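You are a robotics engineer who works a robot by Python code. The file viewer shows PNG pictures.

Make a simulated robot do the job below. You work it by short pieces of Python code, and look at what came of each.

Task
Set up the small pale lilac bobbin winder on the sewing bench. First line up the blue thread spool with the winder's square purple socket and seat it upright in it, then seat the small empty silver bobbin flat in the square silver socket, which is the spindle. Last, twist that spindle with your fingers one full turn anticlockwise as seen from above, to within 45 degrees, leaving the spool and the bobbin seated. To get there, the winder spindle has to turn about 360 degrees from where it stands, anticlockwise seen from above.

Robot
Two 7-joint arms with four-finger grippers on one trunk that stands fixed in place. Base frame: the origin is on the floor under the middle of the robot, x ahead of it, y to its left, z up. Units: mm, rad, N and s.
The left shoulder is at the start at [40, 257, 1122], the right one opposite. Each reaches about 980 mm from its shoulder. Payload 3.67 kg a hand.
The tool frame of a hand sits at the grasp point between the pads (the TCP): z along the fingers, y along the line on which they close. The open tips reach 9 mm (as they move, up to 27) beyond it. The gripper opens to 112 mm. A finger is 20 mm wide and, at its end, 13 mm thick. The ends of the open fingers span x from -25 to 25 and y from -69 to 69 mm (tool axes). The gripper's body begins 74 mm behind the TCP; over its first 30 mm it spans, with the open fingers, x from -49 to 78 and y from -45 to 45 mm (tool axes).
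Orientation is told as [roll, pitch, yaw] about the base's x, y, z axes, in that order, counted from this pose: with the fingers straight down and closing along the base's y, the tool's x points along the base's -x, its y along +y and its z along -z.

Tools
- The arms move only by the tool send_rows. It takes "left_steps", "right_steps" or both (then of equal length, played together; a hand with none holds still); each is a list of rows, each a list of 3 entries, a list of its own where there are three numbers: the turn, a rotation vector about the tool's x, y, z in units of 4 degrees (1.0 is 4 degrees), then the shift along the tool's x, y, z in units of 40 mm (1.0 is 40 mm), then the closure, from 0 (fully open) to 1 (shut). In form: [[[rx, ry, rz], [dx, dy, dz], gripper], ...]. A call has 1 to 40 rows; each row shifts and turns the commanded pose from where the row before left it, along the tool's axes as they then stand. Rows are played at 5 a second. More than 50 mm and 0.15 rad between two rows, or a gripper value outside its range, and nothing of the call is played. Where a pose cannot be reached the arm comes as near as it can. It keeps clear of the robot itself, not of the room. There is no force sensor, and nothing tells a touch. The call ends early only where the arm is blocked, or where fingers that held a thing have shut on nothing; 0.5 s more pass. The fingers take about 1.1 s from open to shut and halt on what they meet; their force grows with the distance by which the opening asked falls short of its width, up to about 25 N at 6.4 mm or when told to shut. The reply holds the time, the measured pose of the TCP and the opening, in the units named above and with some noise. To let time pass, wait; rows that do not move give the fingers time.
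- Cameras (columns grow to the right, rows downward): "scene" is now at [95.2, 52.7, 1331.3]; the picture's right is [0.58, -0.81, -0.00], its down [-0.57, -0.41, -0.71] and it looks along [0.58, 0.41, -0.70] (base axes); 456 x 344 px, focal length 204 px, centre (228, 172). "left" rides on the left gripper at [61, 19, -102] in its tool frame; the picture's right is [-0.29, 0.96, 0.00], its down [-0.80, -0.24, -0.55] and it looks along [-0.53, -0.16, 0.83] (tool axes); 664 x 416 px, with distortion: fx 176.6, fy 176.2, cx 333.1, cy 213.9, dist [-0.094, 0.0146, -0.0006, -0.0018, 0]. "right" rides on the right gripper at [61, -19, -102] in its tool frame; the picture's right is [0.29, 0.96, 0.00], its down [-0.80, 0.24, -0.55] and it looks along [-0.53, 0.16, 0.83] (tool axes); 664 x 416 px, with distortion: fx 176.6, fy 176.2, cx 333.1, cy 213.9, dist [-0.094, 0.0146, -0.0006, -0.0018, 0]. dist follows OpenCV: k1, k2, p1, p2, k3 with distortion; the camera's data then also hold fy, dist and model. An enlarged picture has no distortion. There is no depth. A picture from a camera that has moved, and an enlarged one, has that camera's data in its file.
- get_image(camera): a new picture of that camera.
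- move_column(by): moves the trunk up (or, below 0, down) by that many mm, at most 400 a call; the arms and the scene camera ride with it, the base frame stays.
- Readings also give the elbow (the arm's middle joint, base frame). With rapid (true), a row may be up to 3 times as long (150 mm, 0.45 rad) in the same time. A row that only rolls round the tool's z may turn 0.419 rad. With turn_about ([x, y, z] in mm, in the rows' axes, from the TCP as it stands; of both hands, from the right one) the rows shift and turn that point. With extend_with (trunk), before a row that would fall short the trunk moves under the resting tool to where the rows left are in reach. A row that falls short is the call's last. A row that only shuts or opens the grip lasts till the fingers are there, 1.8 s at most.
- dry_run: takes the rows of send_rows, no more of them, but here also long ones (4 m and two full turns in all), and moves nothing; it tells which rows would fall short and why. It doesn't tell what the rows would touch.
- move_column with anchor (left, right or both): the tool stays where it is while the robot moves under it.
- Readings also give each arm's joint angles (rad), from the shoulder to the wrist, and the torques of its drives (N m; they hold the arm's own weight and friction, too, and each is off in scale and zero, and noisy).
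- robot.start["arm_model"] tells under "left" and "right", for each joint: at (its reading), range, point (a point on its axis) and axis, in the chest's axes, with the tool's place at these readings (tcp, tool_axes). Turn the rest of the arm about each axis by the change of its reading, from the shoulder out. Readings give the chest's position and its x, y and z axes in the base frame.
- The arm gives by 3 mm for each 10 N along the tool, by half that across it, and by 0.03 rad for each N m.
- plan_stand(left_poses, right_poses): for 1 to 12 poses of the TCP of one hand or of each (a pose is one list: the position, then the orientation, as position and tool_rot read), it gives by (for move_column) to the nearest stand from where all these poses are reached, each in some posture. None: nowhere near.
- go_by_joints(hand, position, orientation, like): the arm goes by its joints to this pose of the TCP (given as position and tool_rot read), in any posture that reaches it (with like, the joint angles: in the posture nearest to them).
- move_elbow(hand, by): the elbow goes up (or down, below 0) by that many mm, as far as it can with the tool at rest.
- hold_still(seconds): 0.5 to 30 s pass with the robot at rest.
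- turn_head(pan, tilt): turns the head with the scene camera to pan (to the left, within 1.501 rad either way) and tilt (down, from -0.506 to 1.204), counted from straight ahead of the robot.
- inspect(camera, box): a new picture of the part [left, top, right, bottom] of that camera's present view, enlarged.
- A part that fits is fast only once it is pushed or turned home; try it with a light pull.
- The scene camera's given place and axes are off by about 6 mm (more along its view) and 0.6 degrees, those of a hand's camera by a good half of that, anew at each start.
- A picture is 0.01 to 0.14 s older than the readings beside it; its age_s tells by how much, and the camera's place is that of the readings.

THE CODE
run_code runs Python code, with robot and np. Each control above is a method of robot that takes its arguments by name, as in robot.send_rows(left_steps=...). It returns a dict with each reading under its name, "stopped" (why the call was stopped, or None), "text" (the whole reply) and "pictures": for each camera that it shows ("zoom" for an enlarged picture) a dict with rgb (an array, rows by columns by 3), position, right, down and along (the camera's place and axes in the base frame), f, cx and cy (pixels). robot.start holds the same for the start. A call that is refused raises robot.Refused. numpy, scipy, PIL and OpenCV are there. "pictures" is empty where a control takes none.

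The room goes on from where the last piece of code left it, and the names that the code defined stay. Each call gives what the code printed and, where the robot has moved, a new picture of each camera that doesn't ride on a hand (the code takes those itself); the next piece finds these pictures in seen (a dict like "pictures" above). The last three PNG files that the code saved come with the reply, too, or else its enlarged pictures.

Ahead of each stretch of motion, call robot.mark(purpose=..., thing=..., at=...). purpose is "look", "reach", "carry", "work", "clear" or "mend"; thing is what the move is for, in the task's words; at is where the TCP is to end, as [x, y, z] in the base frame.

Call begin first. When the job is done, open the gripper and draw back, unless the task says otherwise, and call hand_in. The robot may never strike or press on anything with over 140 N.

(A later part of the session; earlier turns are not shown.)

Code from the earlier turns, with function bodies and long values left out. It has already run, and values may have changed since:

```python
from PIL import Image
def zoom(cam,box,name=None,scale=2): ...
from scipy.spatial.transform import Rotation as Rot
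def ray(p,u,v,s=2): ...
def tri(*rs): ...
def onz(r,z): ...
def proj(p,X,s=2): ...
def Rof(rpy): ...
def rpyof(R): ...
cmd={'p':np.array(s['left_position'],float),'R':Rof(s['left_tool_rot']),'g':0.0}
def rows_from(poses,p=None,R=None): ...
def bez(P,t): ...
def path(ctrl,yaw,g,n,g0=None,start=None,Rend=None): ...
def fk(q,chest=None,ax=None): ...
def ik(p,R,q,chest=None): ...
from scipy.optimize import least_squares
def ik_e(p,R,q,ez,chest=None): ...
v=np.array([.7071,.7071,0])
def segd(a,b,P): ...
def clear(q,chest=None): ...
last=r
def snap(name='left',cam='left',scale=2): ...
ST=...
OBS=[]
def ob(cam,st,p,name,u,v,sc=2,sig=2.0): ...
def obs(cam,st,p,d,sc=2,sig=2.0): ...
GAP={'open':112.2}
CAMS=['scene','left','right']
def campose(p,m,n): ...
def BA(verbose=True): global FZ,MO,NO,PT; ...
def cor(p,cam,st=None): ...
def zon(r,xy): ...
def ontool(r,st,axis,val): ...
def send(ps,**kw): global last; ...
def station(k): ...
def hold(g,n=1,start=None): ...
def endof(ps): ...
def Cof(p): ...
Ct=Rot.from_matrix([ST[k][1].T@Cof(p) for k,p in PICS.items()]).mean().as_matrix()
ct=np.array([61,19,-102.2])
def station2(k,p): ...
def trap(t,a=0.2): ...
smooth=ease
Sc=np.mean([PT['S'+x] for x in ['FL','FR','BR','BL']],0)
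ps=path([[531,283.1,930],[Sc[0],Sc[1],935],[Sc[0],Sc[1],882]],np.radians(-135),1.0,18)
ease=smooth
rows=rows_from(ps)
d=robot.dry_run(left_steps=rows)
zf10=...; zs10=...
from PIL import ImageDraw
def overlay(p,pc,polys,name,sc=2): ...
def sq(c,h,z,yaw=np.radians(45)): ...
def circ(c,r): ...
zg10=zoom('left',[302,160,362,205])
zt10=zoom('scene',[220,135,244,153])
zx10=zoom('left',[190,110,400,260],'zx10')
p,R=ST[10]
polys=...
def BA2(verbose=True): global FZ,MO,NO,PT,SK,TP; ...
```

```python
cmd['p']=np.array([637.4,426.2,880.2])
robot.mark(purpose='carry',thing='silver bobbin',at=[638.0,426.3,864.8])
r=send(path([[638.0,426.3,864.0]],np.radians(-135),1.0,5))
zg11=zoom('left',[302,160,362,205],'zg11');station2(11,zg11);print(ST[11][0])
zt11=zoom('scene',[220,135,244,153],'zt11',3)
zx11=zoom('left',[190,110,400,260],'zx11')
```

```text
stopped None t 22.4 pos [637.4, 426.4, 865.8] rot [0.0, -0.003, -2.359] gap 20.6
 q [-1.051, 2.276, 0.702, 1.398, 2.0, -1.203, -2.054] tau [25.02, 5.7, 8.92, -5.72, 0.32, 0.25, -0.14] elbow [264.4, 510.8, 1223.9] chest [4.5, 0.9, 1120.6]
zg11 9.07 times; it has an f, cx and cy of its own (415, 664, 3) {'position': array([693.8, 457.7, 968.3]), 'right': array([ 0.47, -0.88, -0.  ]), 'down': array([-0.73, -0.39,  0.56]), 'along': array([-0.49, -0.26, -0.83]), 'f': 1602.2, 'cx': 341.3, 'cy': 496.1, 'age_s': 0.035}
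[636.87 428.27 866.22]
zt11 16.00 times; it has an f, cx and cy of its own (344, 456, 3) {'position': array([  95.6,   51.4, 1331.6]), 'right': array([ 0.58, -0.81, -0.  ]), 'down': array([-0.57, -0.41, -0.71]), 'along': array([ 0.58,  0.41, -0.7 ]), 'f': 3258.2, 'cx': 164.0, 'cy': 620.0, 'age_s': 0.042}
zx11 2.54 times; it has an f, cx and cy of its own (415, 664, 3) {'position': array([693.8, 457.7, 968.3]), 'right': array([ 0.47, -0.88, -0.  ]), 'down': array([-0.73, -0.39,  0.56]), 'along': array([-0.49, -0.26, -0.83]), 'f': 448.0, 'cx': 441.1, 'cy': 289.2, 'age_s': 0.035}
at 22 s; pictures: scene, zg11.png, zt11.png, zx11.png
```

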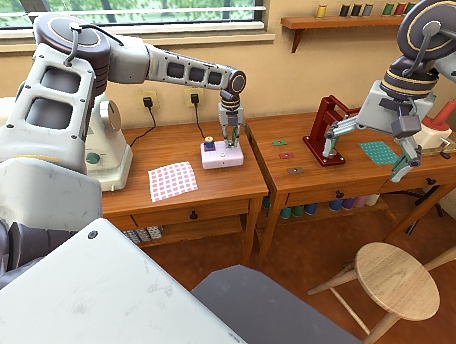

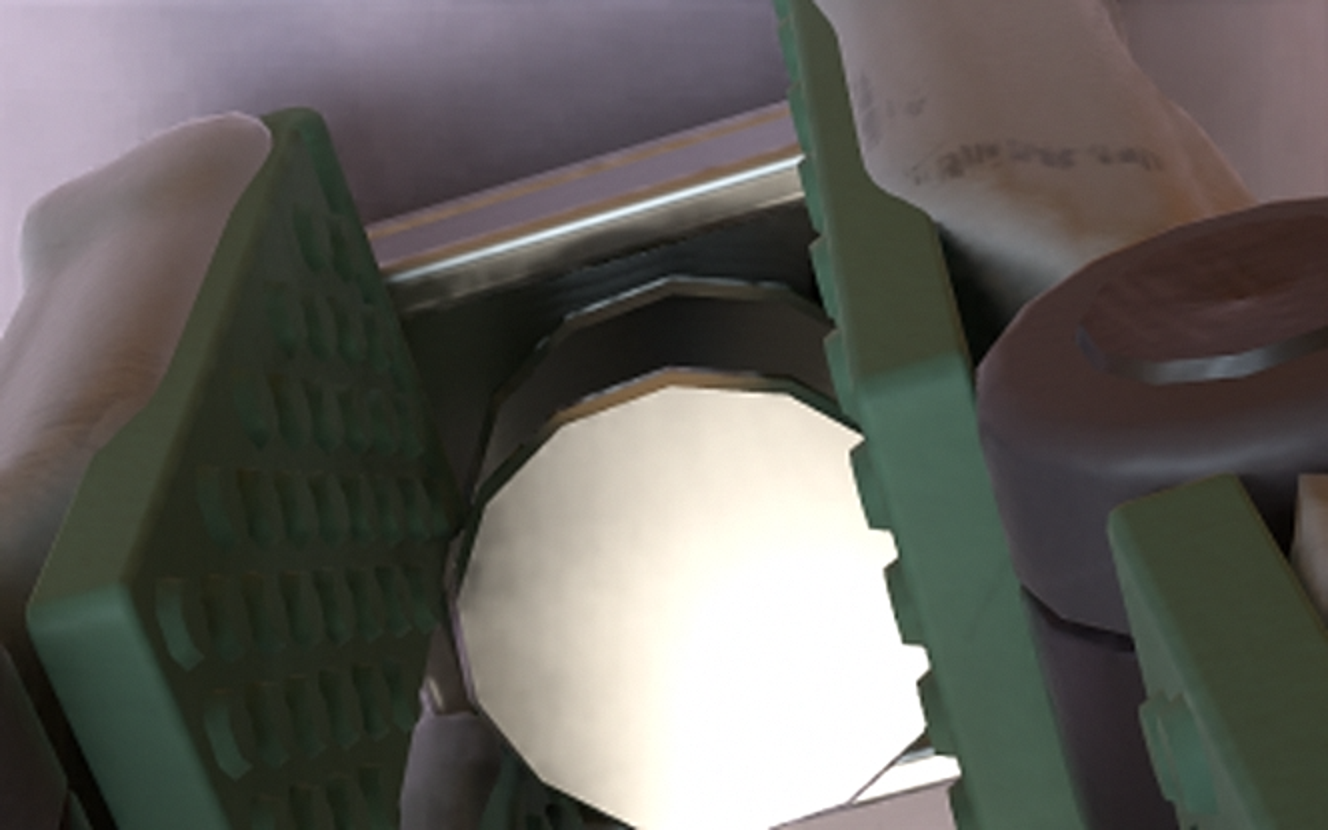

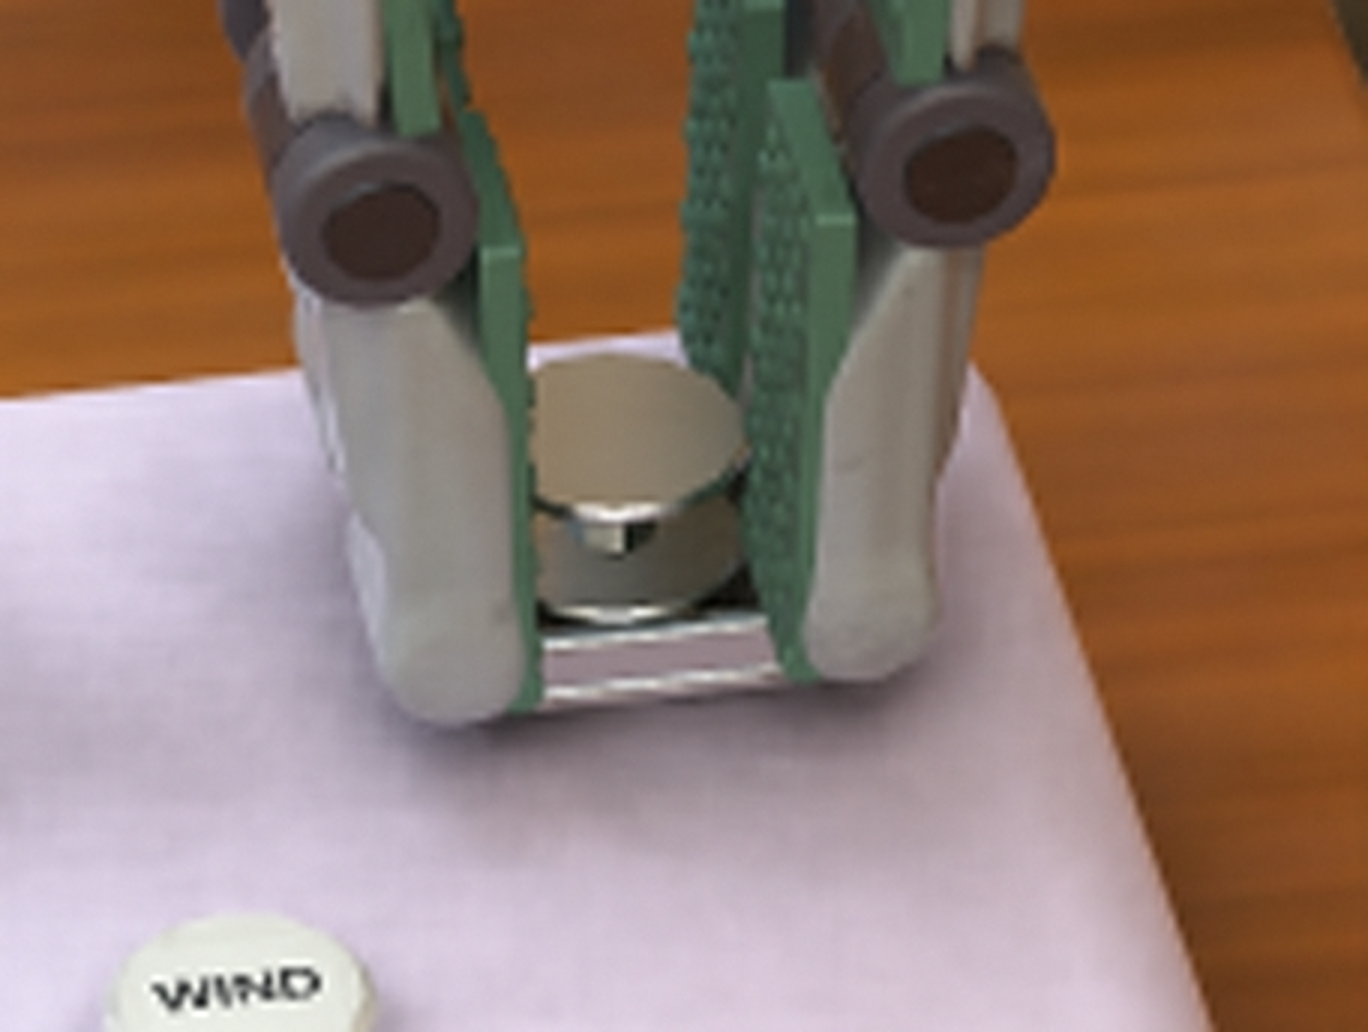

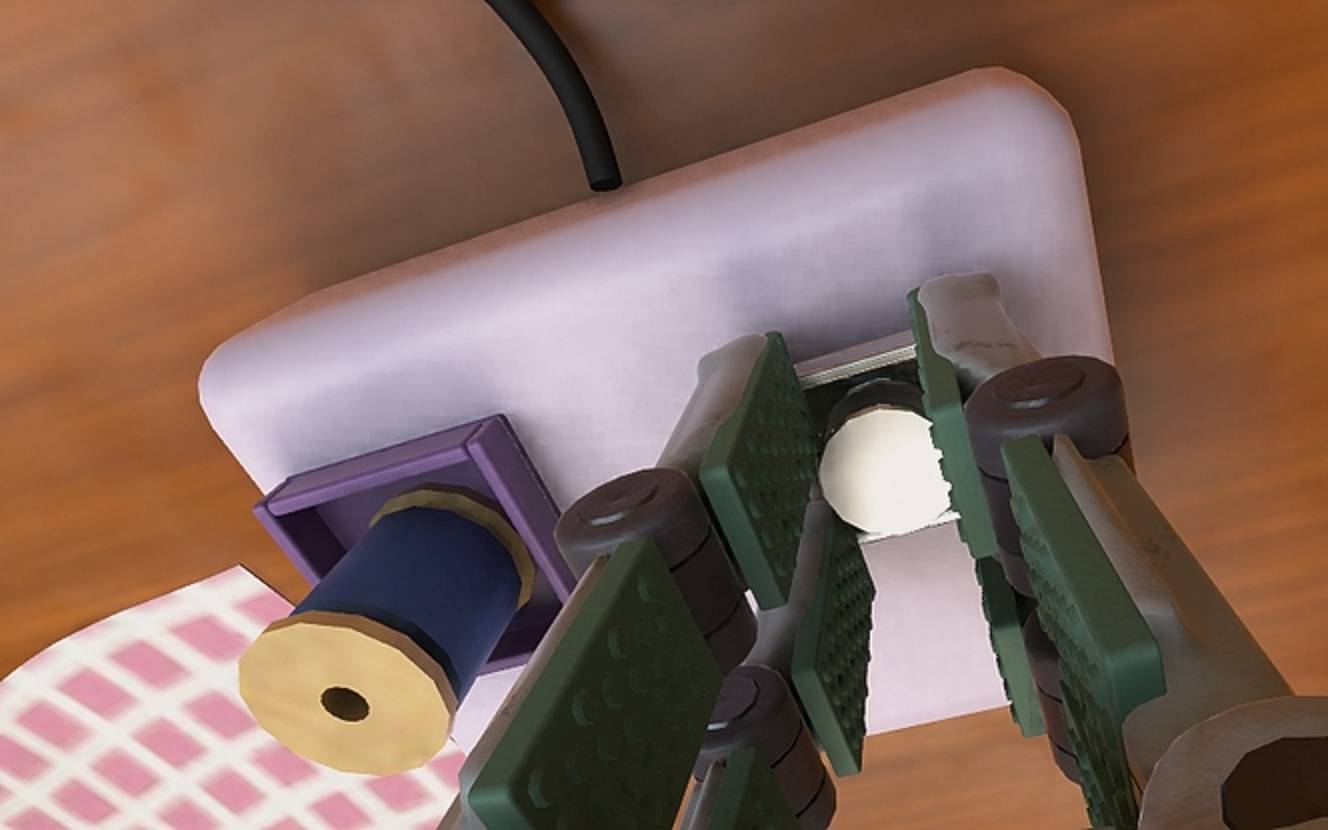

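```python
obs('left',11,zx11,{'PBL':(252,511),'PBR':(480,438),'spool5':(345,704),'cloth':(241,564)},sig=2)
obs('left',11,zg11,{'bob11':(709,610)},sig=4)
obs('scene',11,zt11,{'bob11':(608,434),'btn':(238,987),('F',-25,-1,'g20'):(540,711),('F',-25,1,'g20'):(787,682)},3,4)
OBS[:]=[o for o in OBS if not(o[1]==10 and o[3]==('F',-25,1,'g20'))]
BA2()
print('offset socket-bobbin',SK[4:7]-PT['bob11'])
if PT['bob11'][2]-SK[6]<9.2:
    robot.mark(purpose='clear',thing='silver bobbin',at=[638.0,426.3,866])
    r=send([(cmd['p']+[0,0,1.5],cmd['R'],1.0),(cmd['p']+[0,0,1.5],cmd['R'],0.62)])
    zg12=zoom('left',[295,155,369,211],'zg12');station2(12,zg12);print(ST[12][0])
    zt12=zoom('scene',[220,135,244,153],'zt12',3)
    zx12=zoom('left',[190,110,400,260],'zx12')
```

```text
rms 0.5232221505720501 max 1.765349894929443
{'scene': array([-0.27, -1.37,  1.36,  0.48, -0.31,  0.77]), 'left': array([-1.62,  1.5 , -4.25, -0.48, -1.23, -3.06]), 'right': array([-1.31, -1.31,  0.55,  0.9 , -0.67,  0.26])}
{'g20': array([27.04, -0.34]), 'g27': array([27.01, -0.26]), 'g34': array([26.9 ,  0.27]), 'g41': array([26.64,  0.36]), 'g56': array([25.49,  0.33]), 'open': array([8.99, 0.2 ])}
{'bob': array([530.3 , 283.4 , 791.36]), 'bob10': array([637.7 , 426.7 , 860.59]), 'bob11': array([637.43, 427.32, 846.57]), 'btn': array([572.3 , 417.51, 836.04]), 'cloth': array([505.45, 545.08, 779.98]), 'spool': array([467.09, 616.41, 821.  ]), 'spool4': array([576.92, 486.34, 896.26]), 'spool5': array([577.7 , 486.45, 873.44])}
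[578.02 486.45 841.16  21.64 638.25 426.58 837.97  16.21  45.14]
0 [ 419.01  571.57 1153.61] [-0.15 -0.54  0.19  0.53 -0.25 -0.08]
1 [467.33 617.59 895.84] [ 0.28  0.23 -0.06 -0.47 -0.42 -1.11]
2 [468.12 616.3  824.4 ] [ 0.26  0.06  0.4  -0.03  0.08  0.  ]
4 [578.03 486.88 897.16] [ 0.9   0.75  0.16 -0.47  0.21 -0.24]
7 [530.97 283.49 847.23] [-0.08  0.03  0.18 -0.09 -0.02 -0.04]
8 [531.14 282.77 811.54] [ 0.73  0.52 -0.02 -0.19  0.22 -0.  ]
10 [636.81 426.17 880.18] [ 0.23  0.98  0.28 -0.28 -0.14  0.13]
11 [636.66 426.81 866.26] [ 1.14  0.72  0.45 -0.23  0.46 -0.11]
offset socket-bobbin [ 0.82 -0.73 -8.6 ]
stopped None t 23.6 pos [638.5, 428.2, 864.5] rot [0.0, -0.004, -2.359] gap 42.4
 q [-1.051, 2.274, 0.7, 1.4, 2.0, -1.201, -2.054] tau [29.5, 6.44, 10.37, -6.23, 0.48, -0.17, -0.21] elbow [263.1, 513.8, 1220.7] chest [7.2, 0.6, 1121.3]
zg12 7.29 times; it has an f, cx and cy of its own (415, 664, 3) {'position': array([693.5, 457.5, 967.2]), 'right': array([ 0.47, -0.88,  0.  ]), 'down': array([-0.73, -0.39,  0.56]), 'along': array([-0.49, -0.26, -0.83]), 'f': 1288.0, 'cx': 339.5, 'cy': 436.4, 'age_s': 0.032}
[636.57 427.74 865.22]
zt12 16.00 times; it has an f, cx and cy of its own (344, 456, 3) {'position': array([  96.6,   51.9, 1331.4]), 'right': array([ 0.58, -0.81, -0.  ]), 'down': array([-0.57, -0.41, -0.71]), 'along': array([ 0.58,  0.41, -0.7 ]), 'f': 3258.2, 'cx': 164.0, 'cy': 620.0, 'age_s': 0.038}
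zx12 2.54 times; it has an f, cx and cy of its own (415, 664, 3) {'position': array([693.5, 457.5, 967.2]), 'right': array([ 0.47, -0.88,  0.  ]), 'down': array([-0.73, -0.39,  0.56]), 'along': array([-0.49, -0.26, -0.83]), 'f': 448.0, 'cx': 441.1, 'cy': 289.2, 'age_s': 0.032}
at 24 s; pictures: scene, zg12.png, zt12.png, zx12.png
```

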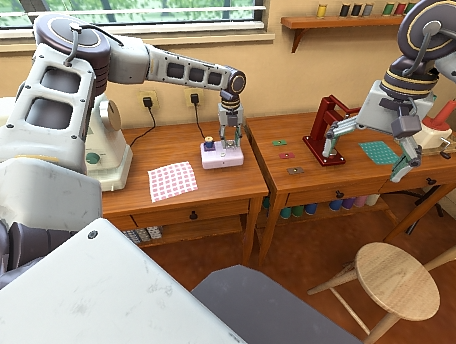

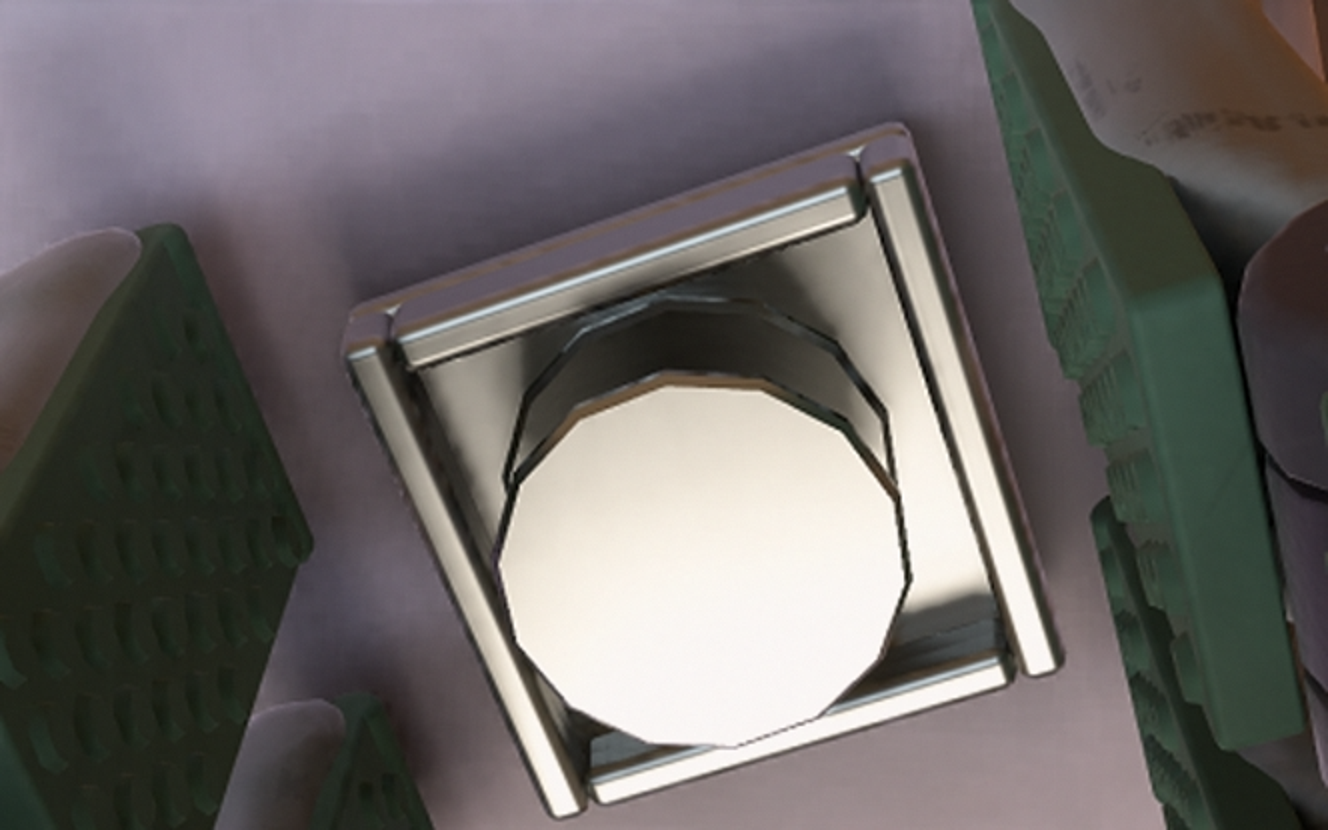

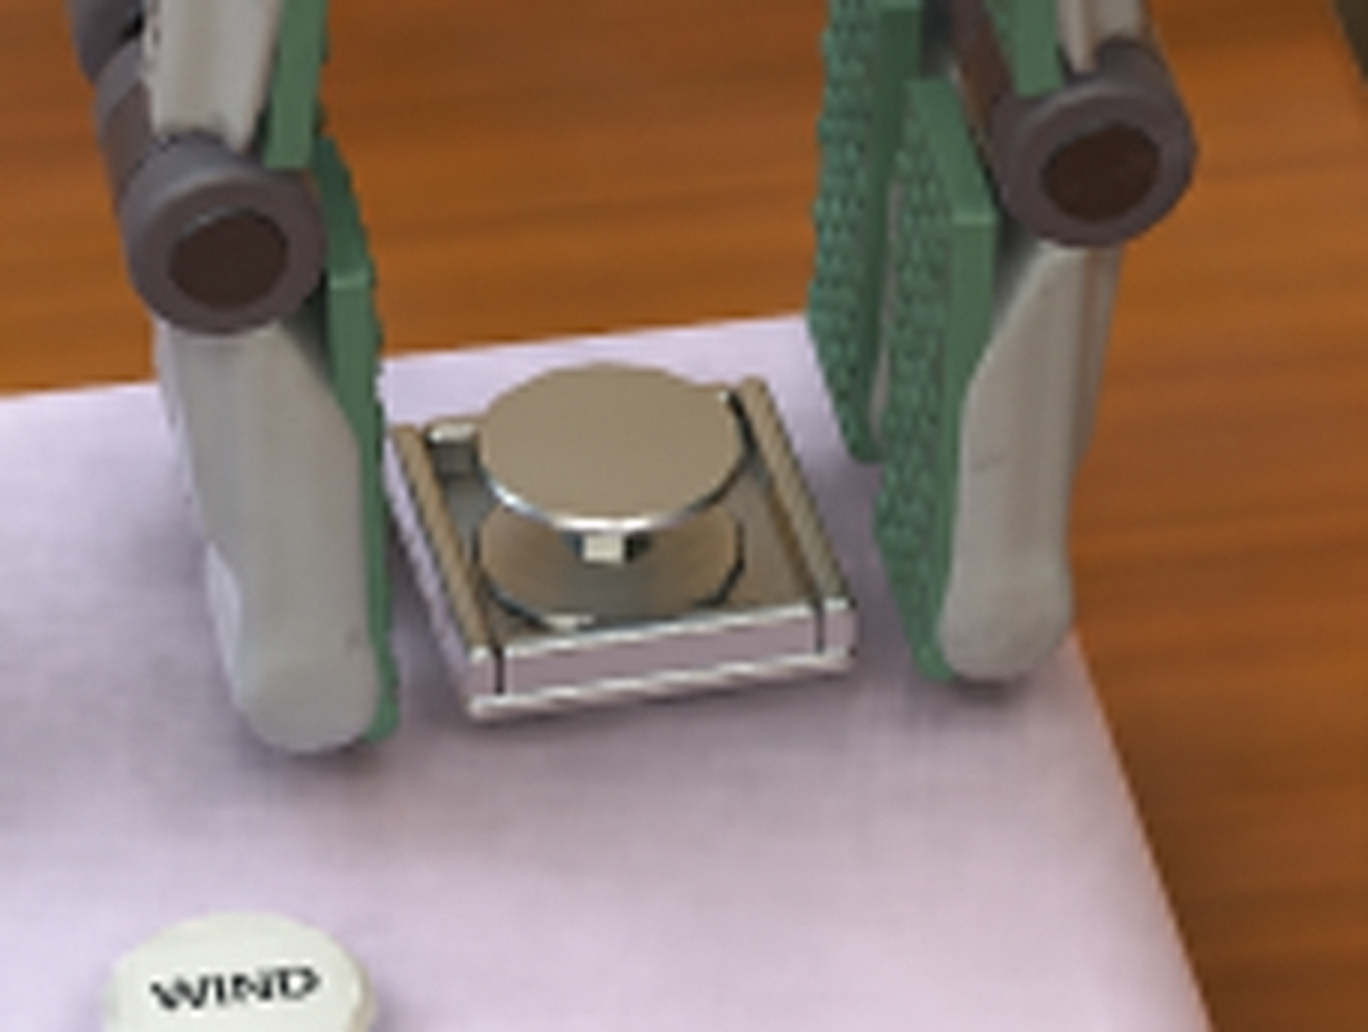

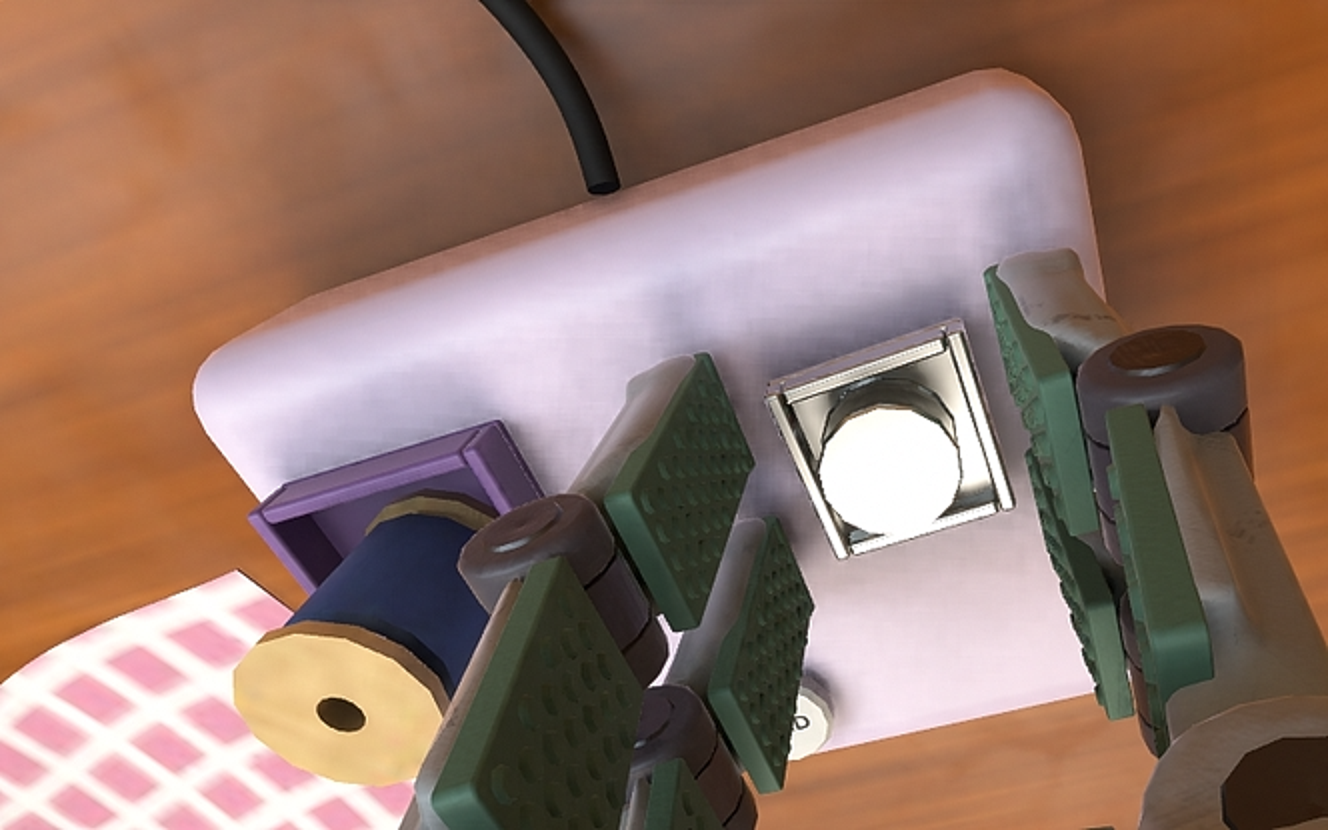

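```python
GAP['g42']=42.4
obs('left',12,zx12,{'PBL':(247,517),'PBR':(476,443),'spool5':(340,714),'cloth':(237,569)},sig=2)
obs('left',12,zg12,{'bob12':(702,572),'cBL':(342,355),'cBR':(908,165),'cFR':(1064,671),'cFL':(552,824)},sig=4)
obs('scene',12,zt12,{'bob12':(611,444),'btn':(238,987),'cBL':(386,427),'cBR':(765,377),'cFR':(858,604),'cFL':(466,654),('F',-25,-1,'g42'):(396,739),('F',-25,1,'g42'):(921,680)},3,4)
BA2(False)
c=np.array([PT['c'+x] for x in ['FL','FR','BR','BL']]);print(c,c.mean(0),np.linalg.norm(c-np.roll(c,1,0),axis=1),np.degrees(np.arctan2(*(c-np.roll(c,1,0))[:,1::-1].T)))
print(SK,TP[12][0],PT['bob12'],FZ['g42'])
print('socket in tool',TP[12][1].T@(c.mean(0)-TP[12][0]),'base',c.mean(0)-TP[12][0])
def twist(deg,n,g,start=None):
    st=start or cmd
    return [(st['p'].copy(),st['R']@Rot.from_rotvec([0,0,-np.radians(deg)*trap(i/n)]).as_matrix(),g) for i in range(1,n+1)]
print(robot.dry_run(left_steps=rows_from(twist(270,24,0.62)))['text'])
print(robot.dry_run(left_steps=rows_from(twist(360,32,0.62)))['text'])
print(last['text'])
```

```text
[[614.74 425.61 838.73]
 [638.65 403.66 838.58]
 [660.22 427.45 838.52]
 [636.37 449.33 838.35]] [637.49 426.51 838.55] [32.1  32.46 32.11 32.36] [-132.35  -42.56   47.81  137.46]
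[577.92 486.55 841.32  21.64 638.1  426.78 838.16  16.19  45.24] [636.7  427.17 864.97] [637.32 427.32 845.48] [27.39  0.43]
socket in tool [ 0.19  1.02 26.43] base [  0.79  -0.66 -26.43]
every row is in reach
left hand would fall short: row 25, 26, 27, 28, 29, 30, 31, 32 (row 25: joint 2, 7 at its end (1 is at the shoulder); short by 2.0 mm and 0.07 rad; another posture of the arm reaches the last pose; with extend_with the robot looks for a place from which the rows are in reach)
time_s: 23.6
left_position: [638.5, 428.2, 864.5]
left_tool_rot: [0.0, -0.004, -2.359]
left_finger_gap: 42.4
left_joint angles: [-1.051, 2.274, 0.7, 1.4, 2.0, -1.201, -2.054]
left_joint torques: [29.5, 6.44, 10.37, -6.23, 0.48, -0.17, -0.21]
left_elbow: [263.1, 513.8, 1220.7]
right_position: [507.9, 16.1, 1062.2]
right_tool_rot: [-0.002, 0.003, 0.002]
right_finger_gap: 112.1
right_joint angles: [1.606, 0.33, -1.22, 1.644, -1.511, 1.93, -1.81]
right_joint torques: [24.52, 3.72, 10.75, -0.66, -0.04, -0.04, 0.46]
right_elbow: [380.3, -341.1, 1145.9]
left joints allow a turn about the tool's z of: [0.873, -5.236]
trunk travel left (down, up): [-242.0, 272.0]
chest position: [7.2, 0.6, 1121.3]
chest axes: [[1.0, 0.0, -0.0049], [0.0, 1.0, -0.0016], [0.0049, 0.0016, 1.0]]
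head pan, tilt: [0.62, 0.777]
at 24 s; pictures: scene
```

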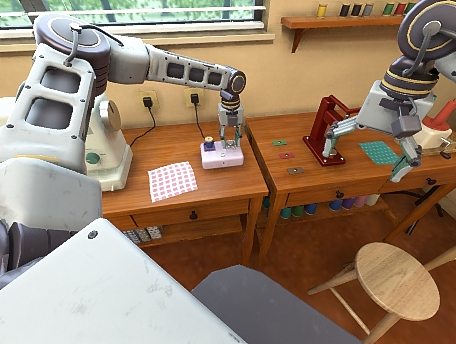

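```python
cmd['p']=np.array([636.9,427.3,865.0])
robot.mark(purpose='reach',thing='winder spindle',at=[637.8,426.6,859.4])
ps=path([[637.8,426.6,859.4]],np.radians(-132.5),0.65,3)
ps+=hold(0.745,1,endof(ps))
r=send(ps)
zg13=zoom('left',[295,155,369,211],'zg13');station2(13,zg13);print(ST[13][0])
zt13=zoom('scene',[220,135,244,153],'zt13',3)
zx13=zoom('left',[190,110,400,260],'zx13')
```

```text
stopped None t 25.5 pos [638.6, 425.8, 859.7] rot [-0.001, -0.002, -2.314] gap 33.3
 q [-1.058, 2.281, 0.696, 1.396, 2.002, -1.19, -2.009] tau [30.46, 6.44, 10.46, -6.74, -0.18, 0.17, -0.16] elbow [264.6, 509.3, 1218.0] chest [7.2, 0.5, 1121.3]
zg13 7.29 times; it has an f, cx and cy of its own (415, 664, 3) {'position': array([694.2, 458.6, 962.5]), 'right': array([ 0.51, -0.86,  0.  ]), 'down': array([-0.72, -0.42,  0.56]), 'along': array([-0.48, -0.29, -0.83]), 'f': 1288.0, 'cx': 339.5, 'cy': 436.4, 'age_s': 0.044}
[638.92 426.28 860.39]
zt13 16.00 times; it has an f, cx and cy of its own (344, 456, 3) {'position': array([  96.6,   51.8, 1331.5]), 'right': array([ 0.58, -0.81, -0.  ]), 'down': array([-0.57, -0.41, -0.71]), 'along': array([ 0.58,  0.41, -0.7 ]), 'f': 3258.2, 'cx': 164.0, 'cy': 620.0, 'age_s': 0.05}
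zx13 2.54 times; it has an f, cx and cy of its own (415, 664, 3) {'position': array([694.2, 458.6, 962.5]), 'right': array([ 0.51, -0.86,  0.  ]), 'down': array([-0.72, -0.42,  0.56]), 'along': array([-0.48, -0.29, -0.83]), 'f': 448.0, 'cx': 441.1, 'cy': 289.2, 'age_s': 0.044}
at 26 s; pictures: scene, zg13.png, zt13.png, zx13.png
```

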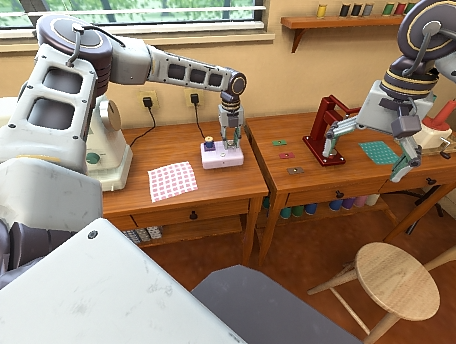

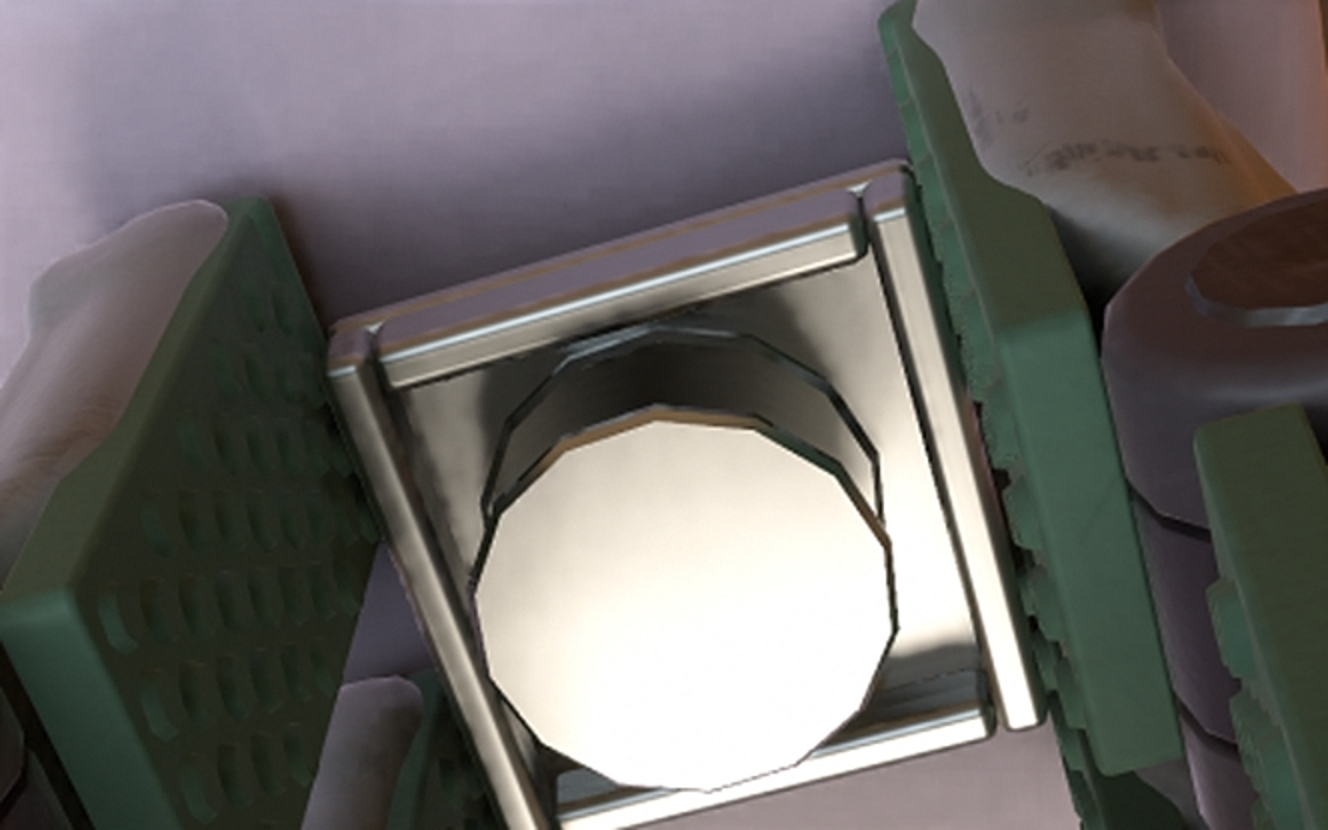

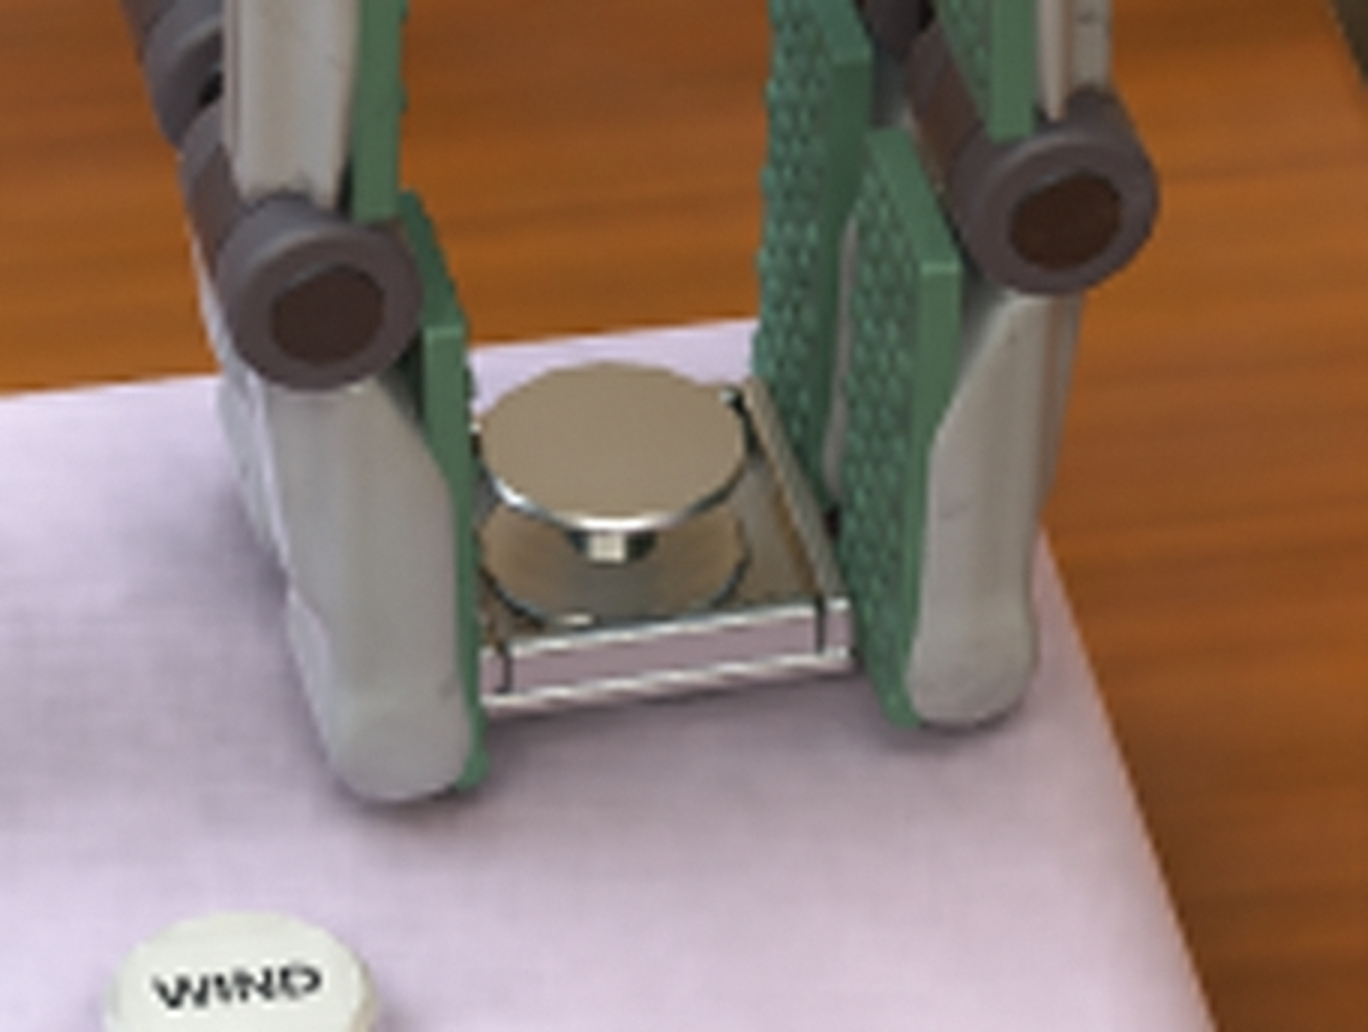

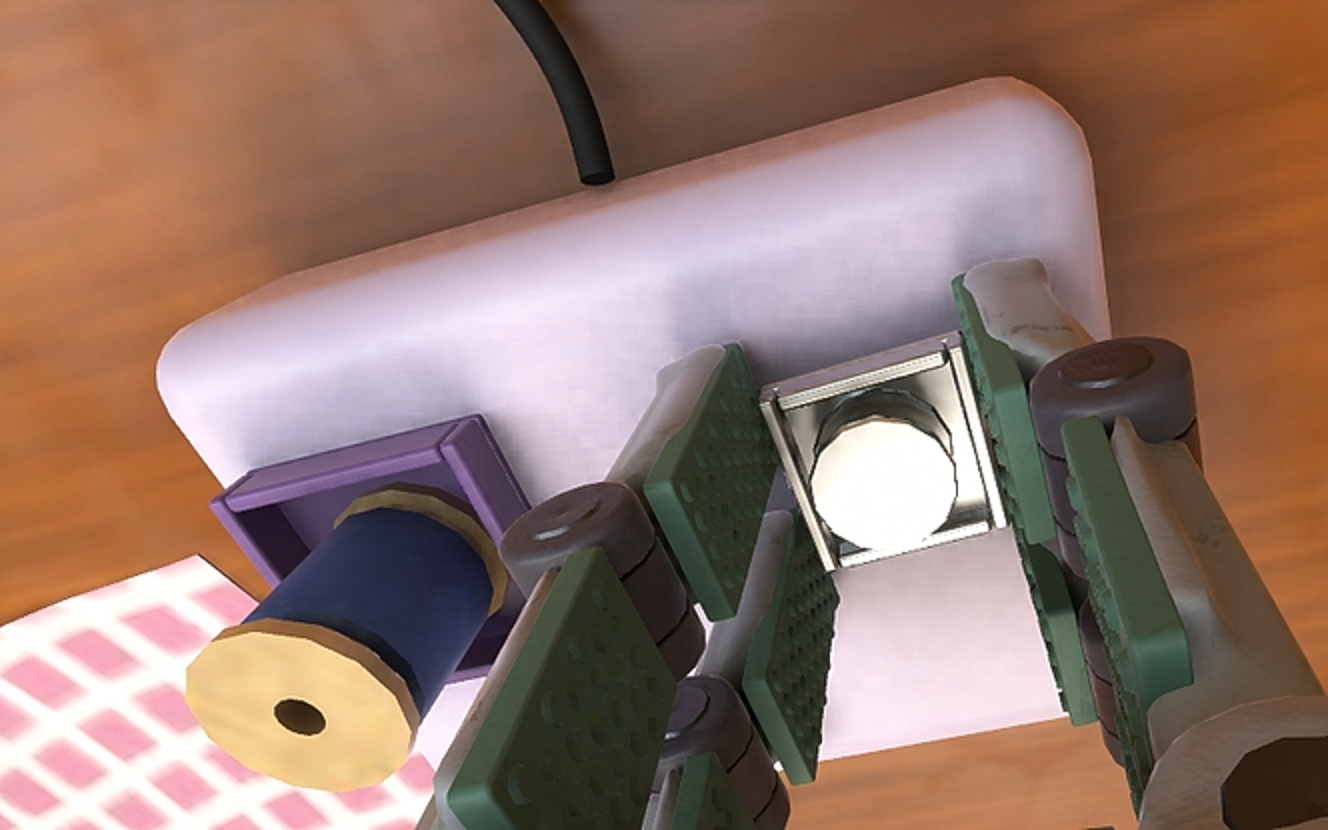

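```python
robot.mark(purpose='work',thing='winder spindle',at=[637.8,426.6,859.4])
ps=twist(177.5,15,0.745);print([round(float(np.degrees(rpyof(x[1])[2]))) for x in ps])
r=send(ps);print([l for l in r['text'].split('\n') if 'allow' in l])
zg14=zoom('left',[295,155,369,211],'zg14');station2(14,zg14);print(ST[14][0])
zt14=zoom('scene',[220,135,244,153],'zt14',3)
zs14=zoom('scene',[195,125,251,172],'zs14',3)
```

```text
[-130, -123, -110, -96, -81, -66, -51, -36, -22, -7, 8, 23, 35, 43, 45]
stopped None t 29.0 pos [640.1, 427.2, 860.0] rot [-0.001, 0.0, 0.793] gap 33.3
 q [-0.929, 2.426, 0.419, 1.395, 2.241, -1.059, 1.009] tau [29.61, 7.95, 9.03, -7.07, 1.47, 0.0, -0.12] elbow [276.6, 476.6, 1262.3] chest [7.2, 0.8, 1120.9]
["left joints allow a turn about the tool's z of: [4.014, -2.094]"]
zg14 7.29 times; it has an f, cx and cy of its own (415, 664, 3) {'position': array([583.3, 397.8, 962.5]), 'right': array([-0.48,  0.88, -0.  ]), 'down': array([0.73, 0.4 , 0.55]), 'along': array([ 0.49,  0.27, -0.83]), 'f': 1288.0, 'cx': 339.5, 'cy': 436.4, 'age_s': 0.052}
[639.7  427.88 860.32]
zt14 16.00 times; it has an f, cx and cy of its own (344, 456, 3) {'position': array([  96.6,   52.2, 1331. ]), 'right': array([ 0.58, -0.81, -0.  ]), 'down': array([-0.57, -0.41, -0.71]), 'along': array([ 0.58,  0.41, -0.7 ]), 'f': 3258.2, 'cx': 164.0, 'cy': 620.0, 'age_s': 0.025}
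zs14 7.32 times; it has an f, cx and cy of its own (344, 456, 3) {'position': array([  96.6,   52.2, 1331. ]), 'right': array([ 0.58, -0.81, -0.  ]), 'down': array([-0.57, -0.41, -0.71]), 'along': array([ 0.58,  0.41, -0.7 ]), 'f': 1490.5, 'cx': 264.6, 'cy': 344.0, 'age_s': 0.025}
at 29 s; pictures: scene, zg14.png, zt14.png, zs14.png
```

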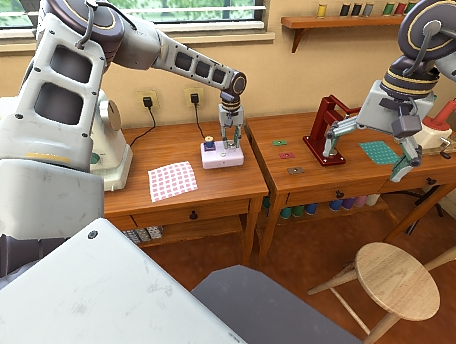

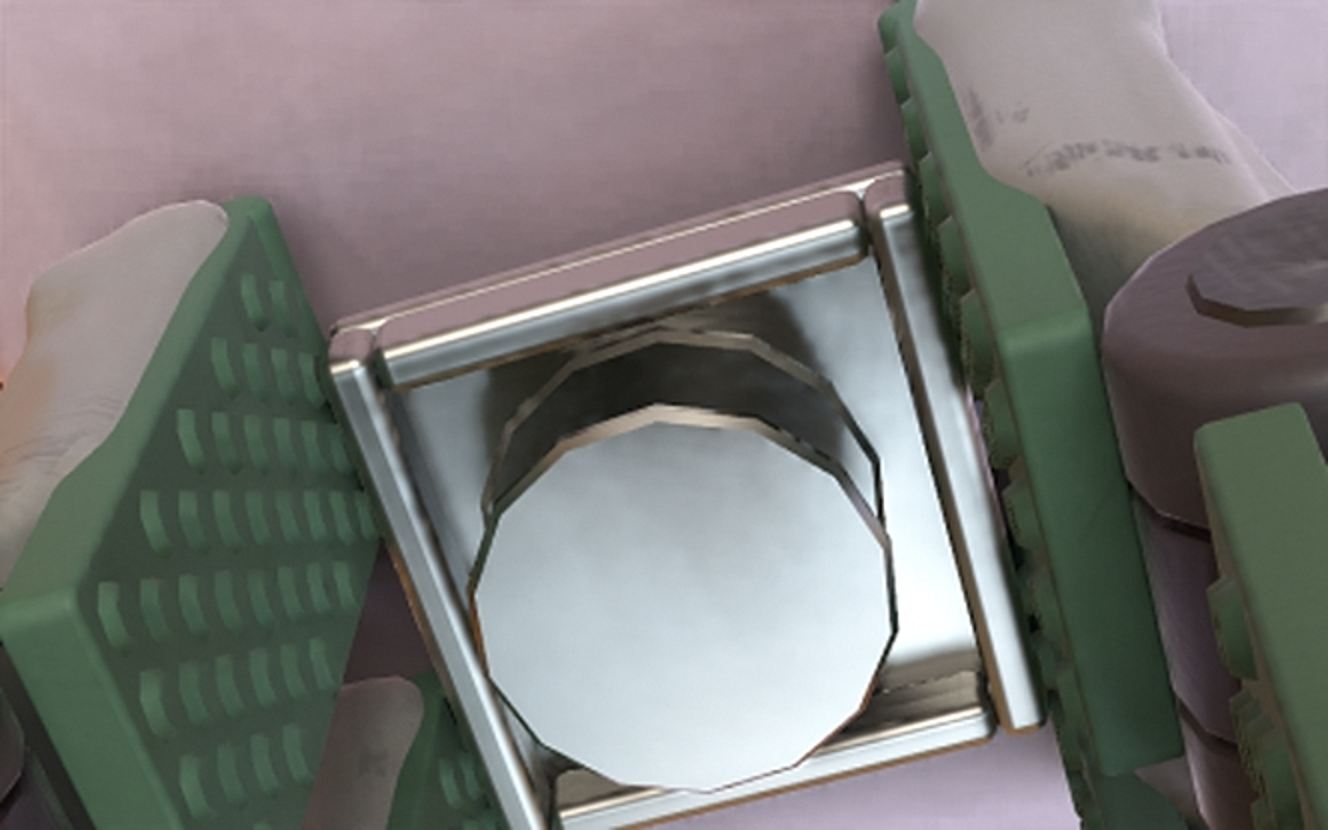

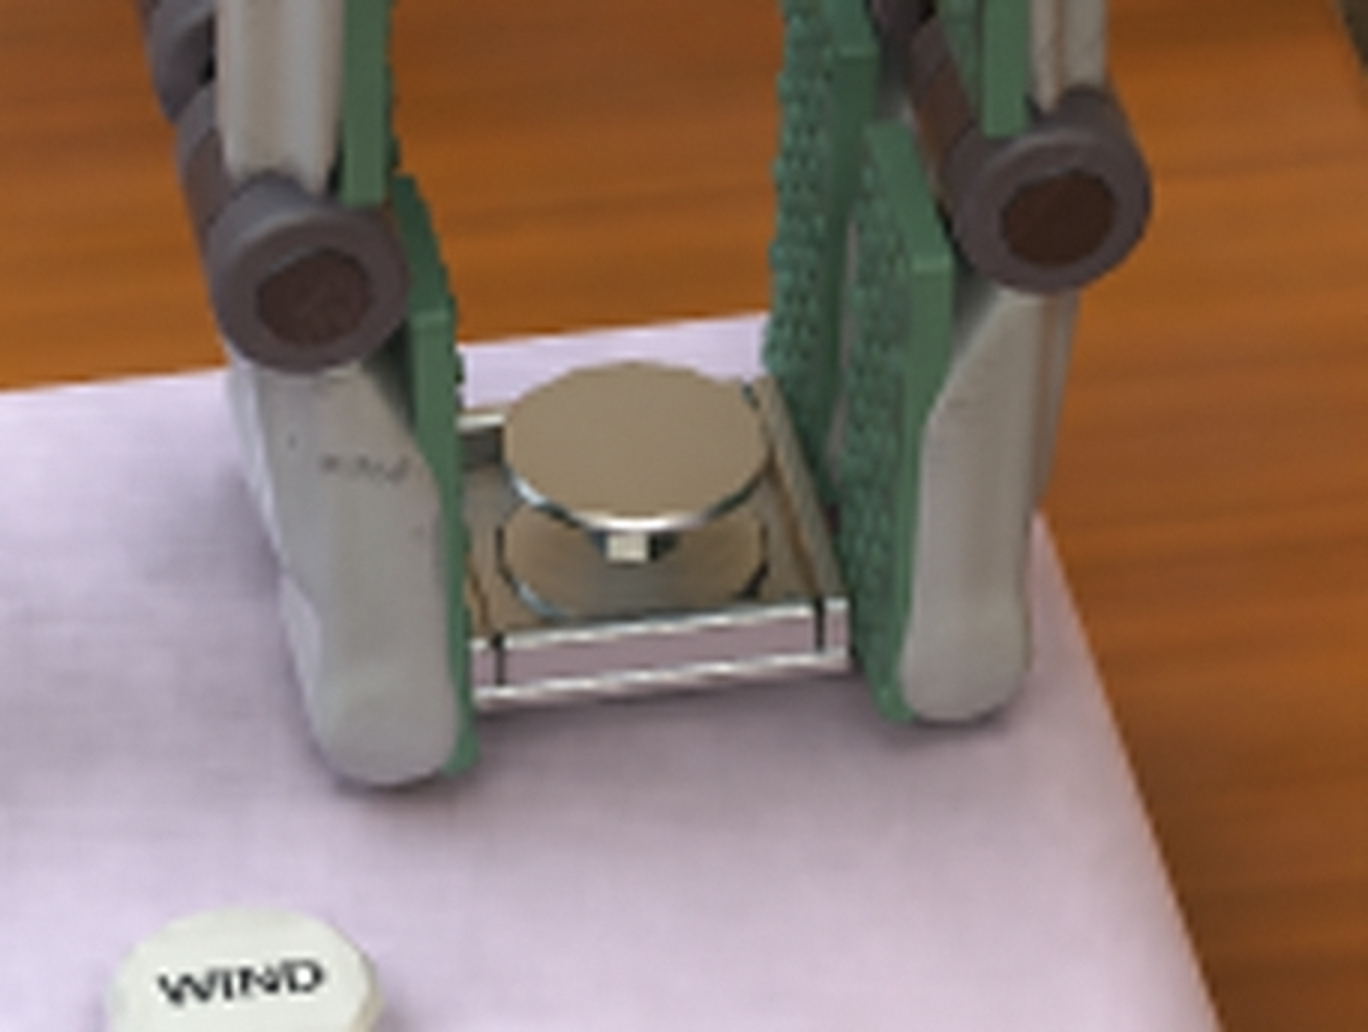

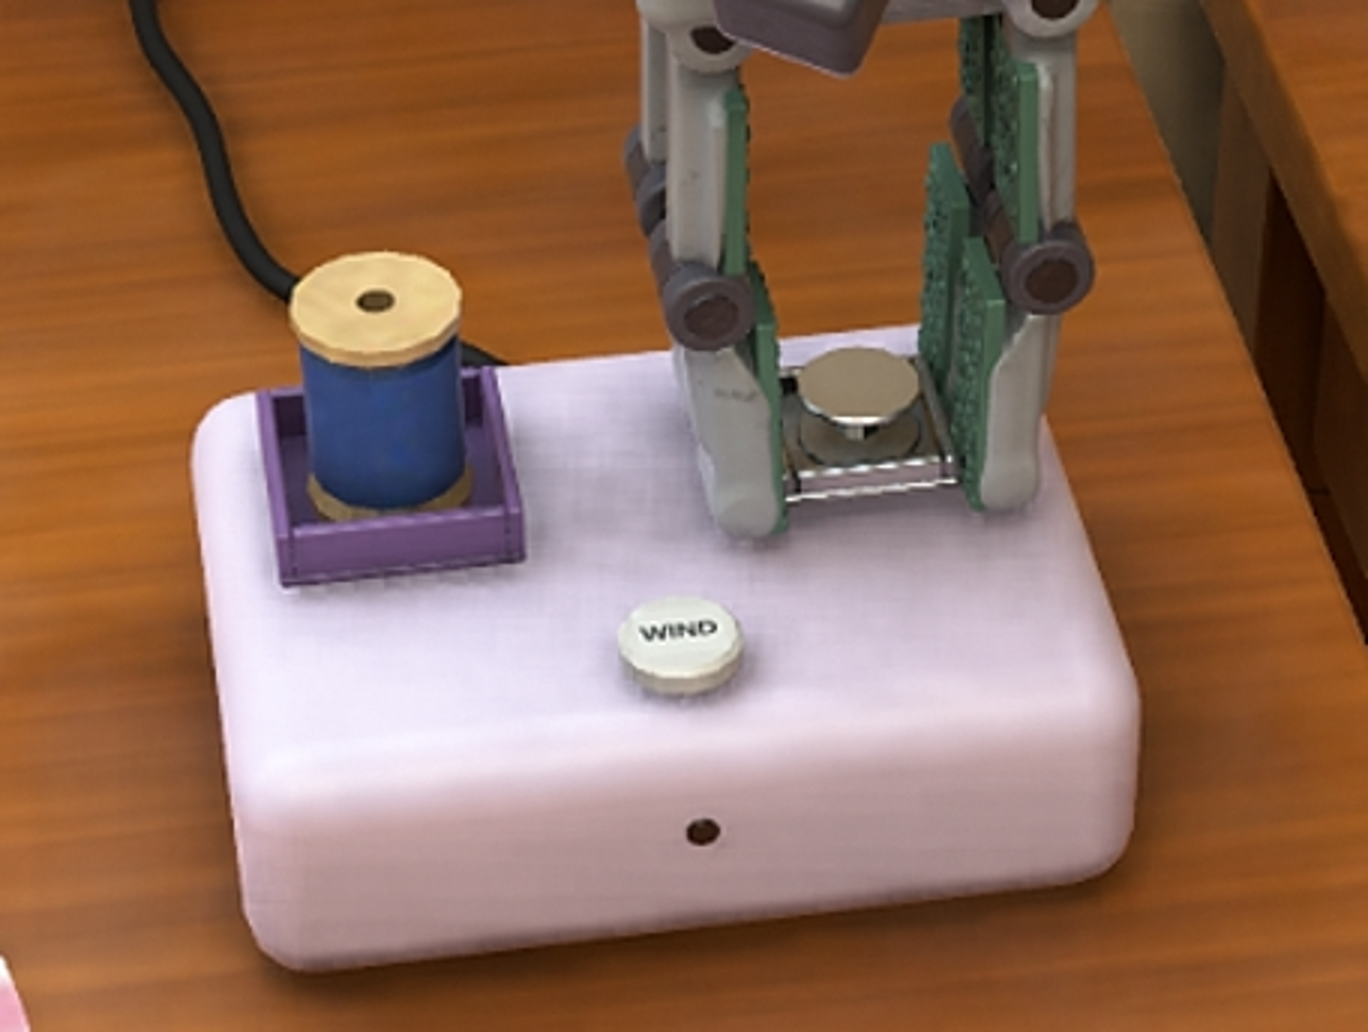

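```python
robot.mark(purpose='reach',thing='winder spindle',at=[637.8,426.6,859.4])
ps=hold(0.51,1)
ps+=twist(-90,7,0.51,endof(ps))
r=send(ps);print([l for l in r['text'].split('\n') if 'allow' in l])
zg15=zoom('left',[295,155,369,211],'zg15');station2(15,zg15);print(ST[15][0])
zs15=zoom('scene',[195,125,251,172],'zs15',3)
zx15=zoom('left',[230,60,440,250],'zx15')
```

```text
stopped None t 31.3 pos [639.3, 425.4, 859.2] rot [0.003, -0.002, -0.789] gap 54.6
 q [-1.028, 2.302, 0.642, 1.4, 2.037, -1.166, -0.49] tau [28.82, 6.4, 10.33, -6.74, 0.47, -0.29, -0.26] elbow [265.1, 503.8, 1228.7] chest [7.3, 0.6, 1120.9]
["left joints allow a turn about the tool's z of: [2.443, -3.665]"]
zg15 7.29 times; it has an f, cx and cy of its own (415, 664, 3) {'position': array([607.9, 482.5, 962.7]), 'right': array([0.88, 0.47, 0.  ]), 'down': array([ 0.39, -0.74,  0.55]), 'along': array([ 0.26, -0.49, -0.83]), 'f': 1288.0, 'cx': 339.5, 'cy': 436.4, 'age_s': 0.046}
[637.7  426.05 860.46]
zs15 7.32 times; it has an f, cx and cy of its own (344, 456, 3) {'position': array([  96.7,   51.9, 1331. ]), 'right': array([ 0.58, -0.81, -0.  ]), 'down': array([-0.57, -0.41, -0.71]), 'along': array([ 0.58,  0.41, -0.7 ]), 'f': 1490.5, 'cx': 264.6, 'cy': 344.0, 'age_s': 0.019}
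zx15 1.98 times; it has an f, cx and cy of its own (415, 664, 3) {'position': array([607.9, 482.5, 962.7]), 'right': array([0.88, 0.47, 0.  ]), 'down': array([ 0.39, -0.74,  0.55]), 'along': array([ 0.26, -0.49, -0.83]), 'f': 349.1, 'cx': 325.8, 'cy': 340.2, 'age_s': 0.046}
at 31 s; pictures: scene, zg15.png, zs15.png, zx15.png
```

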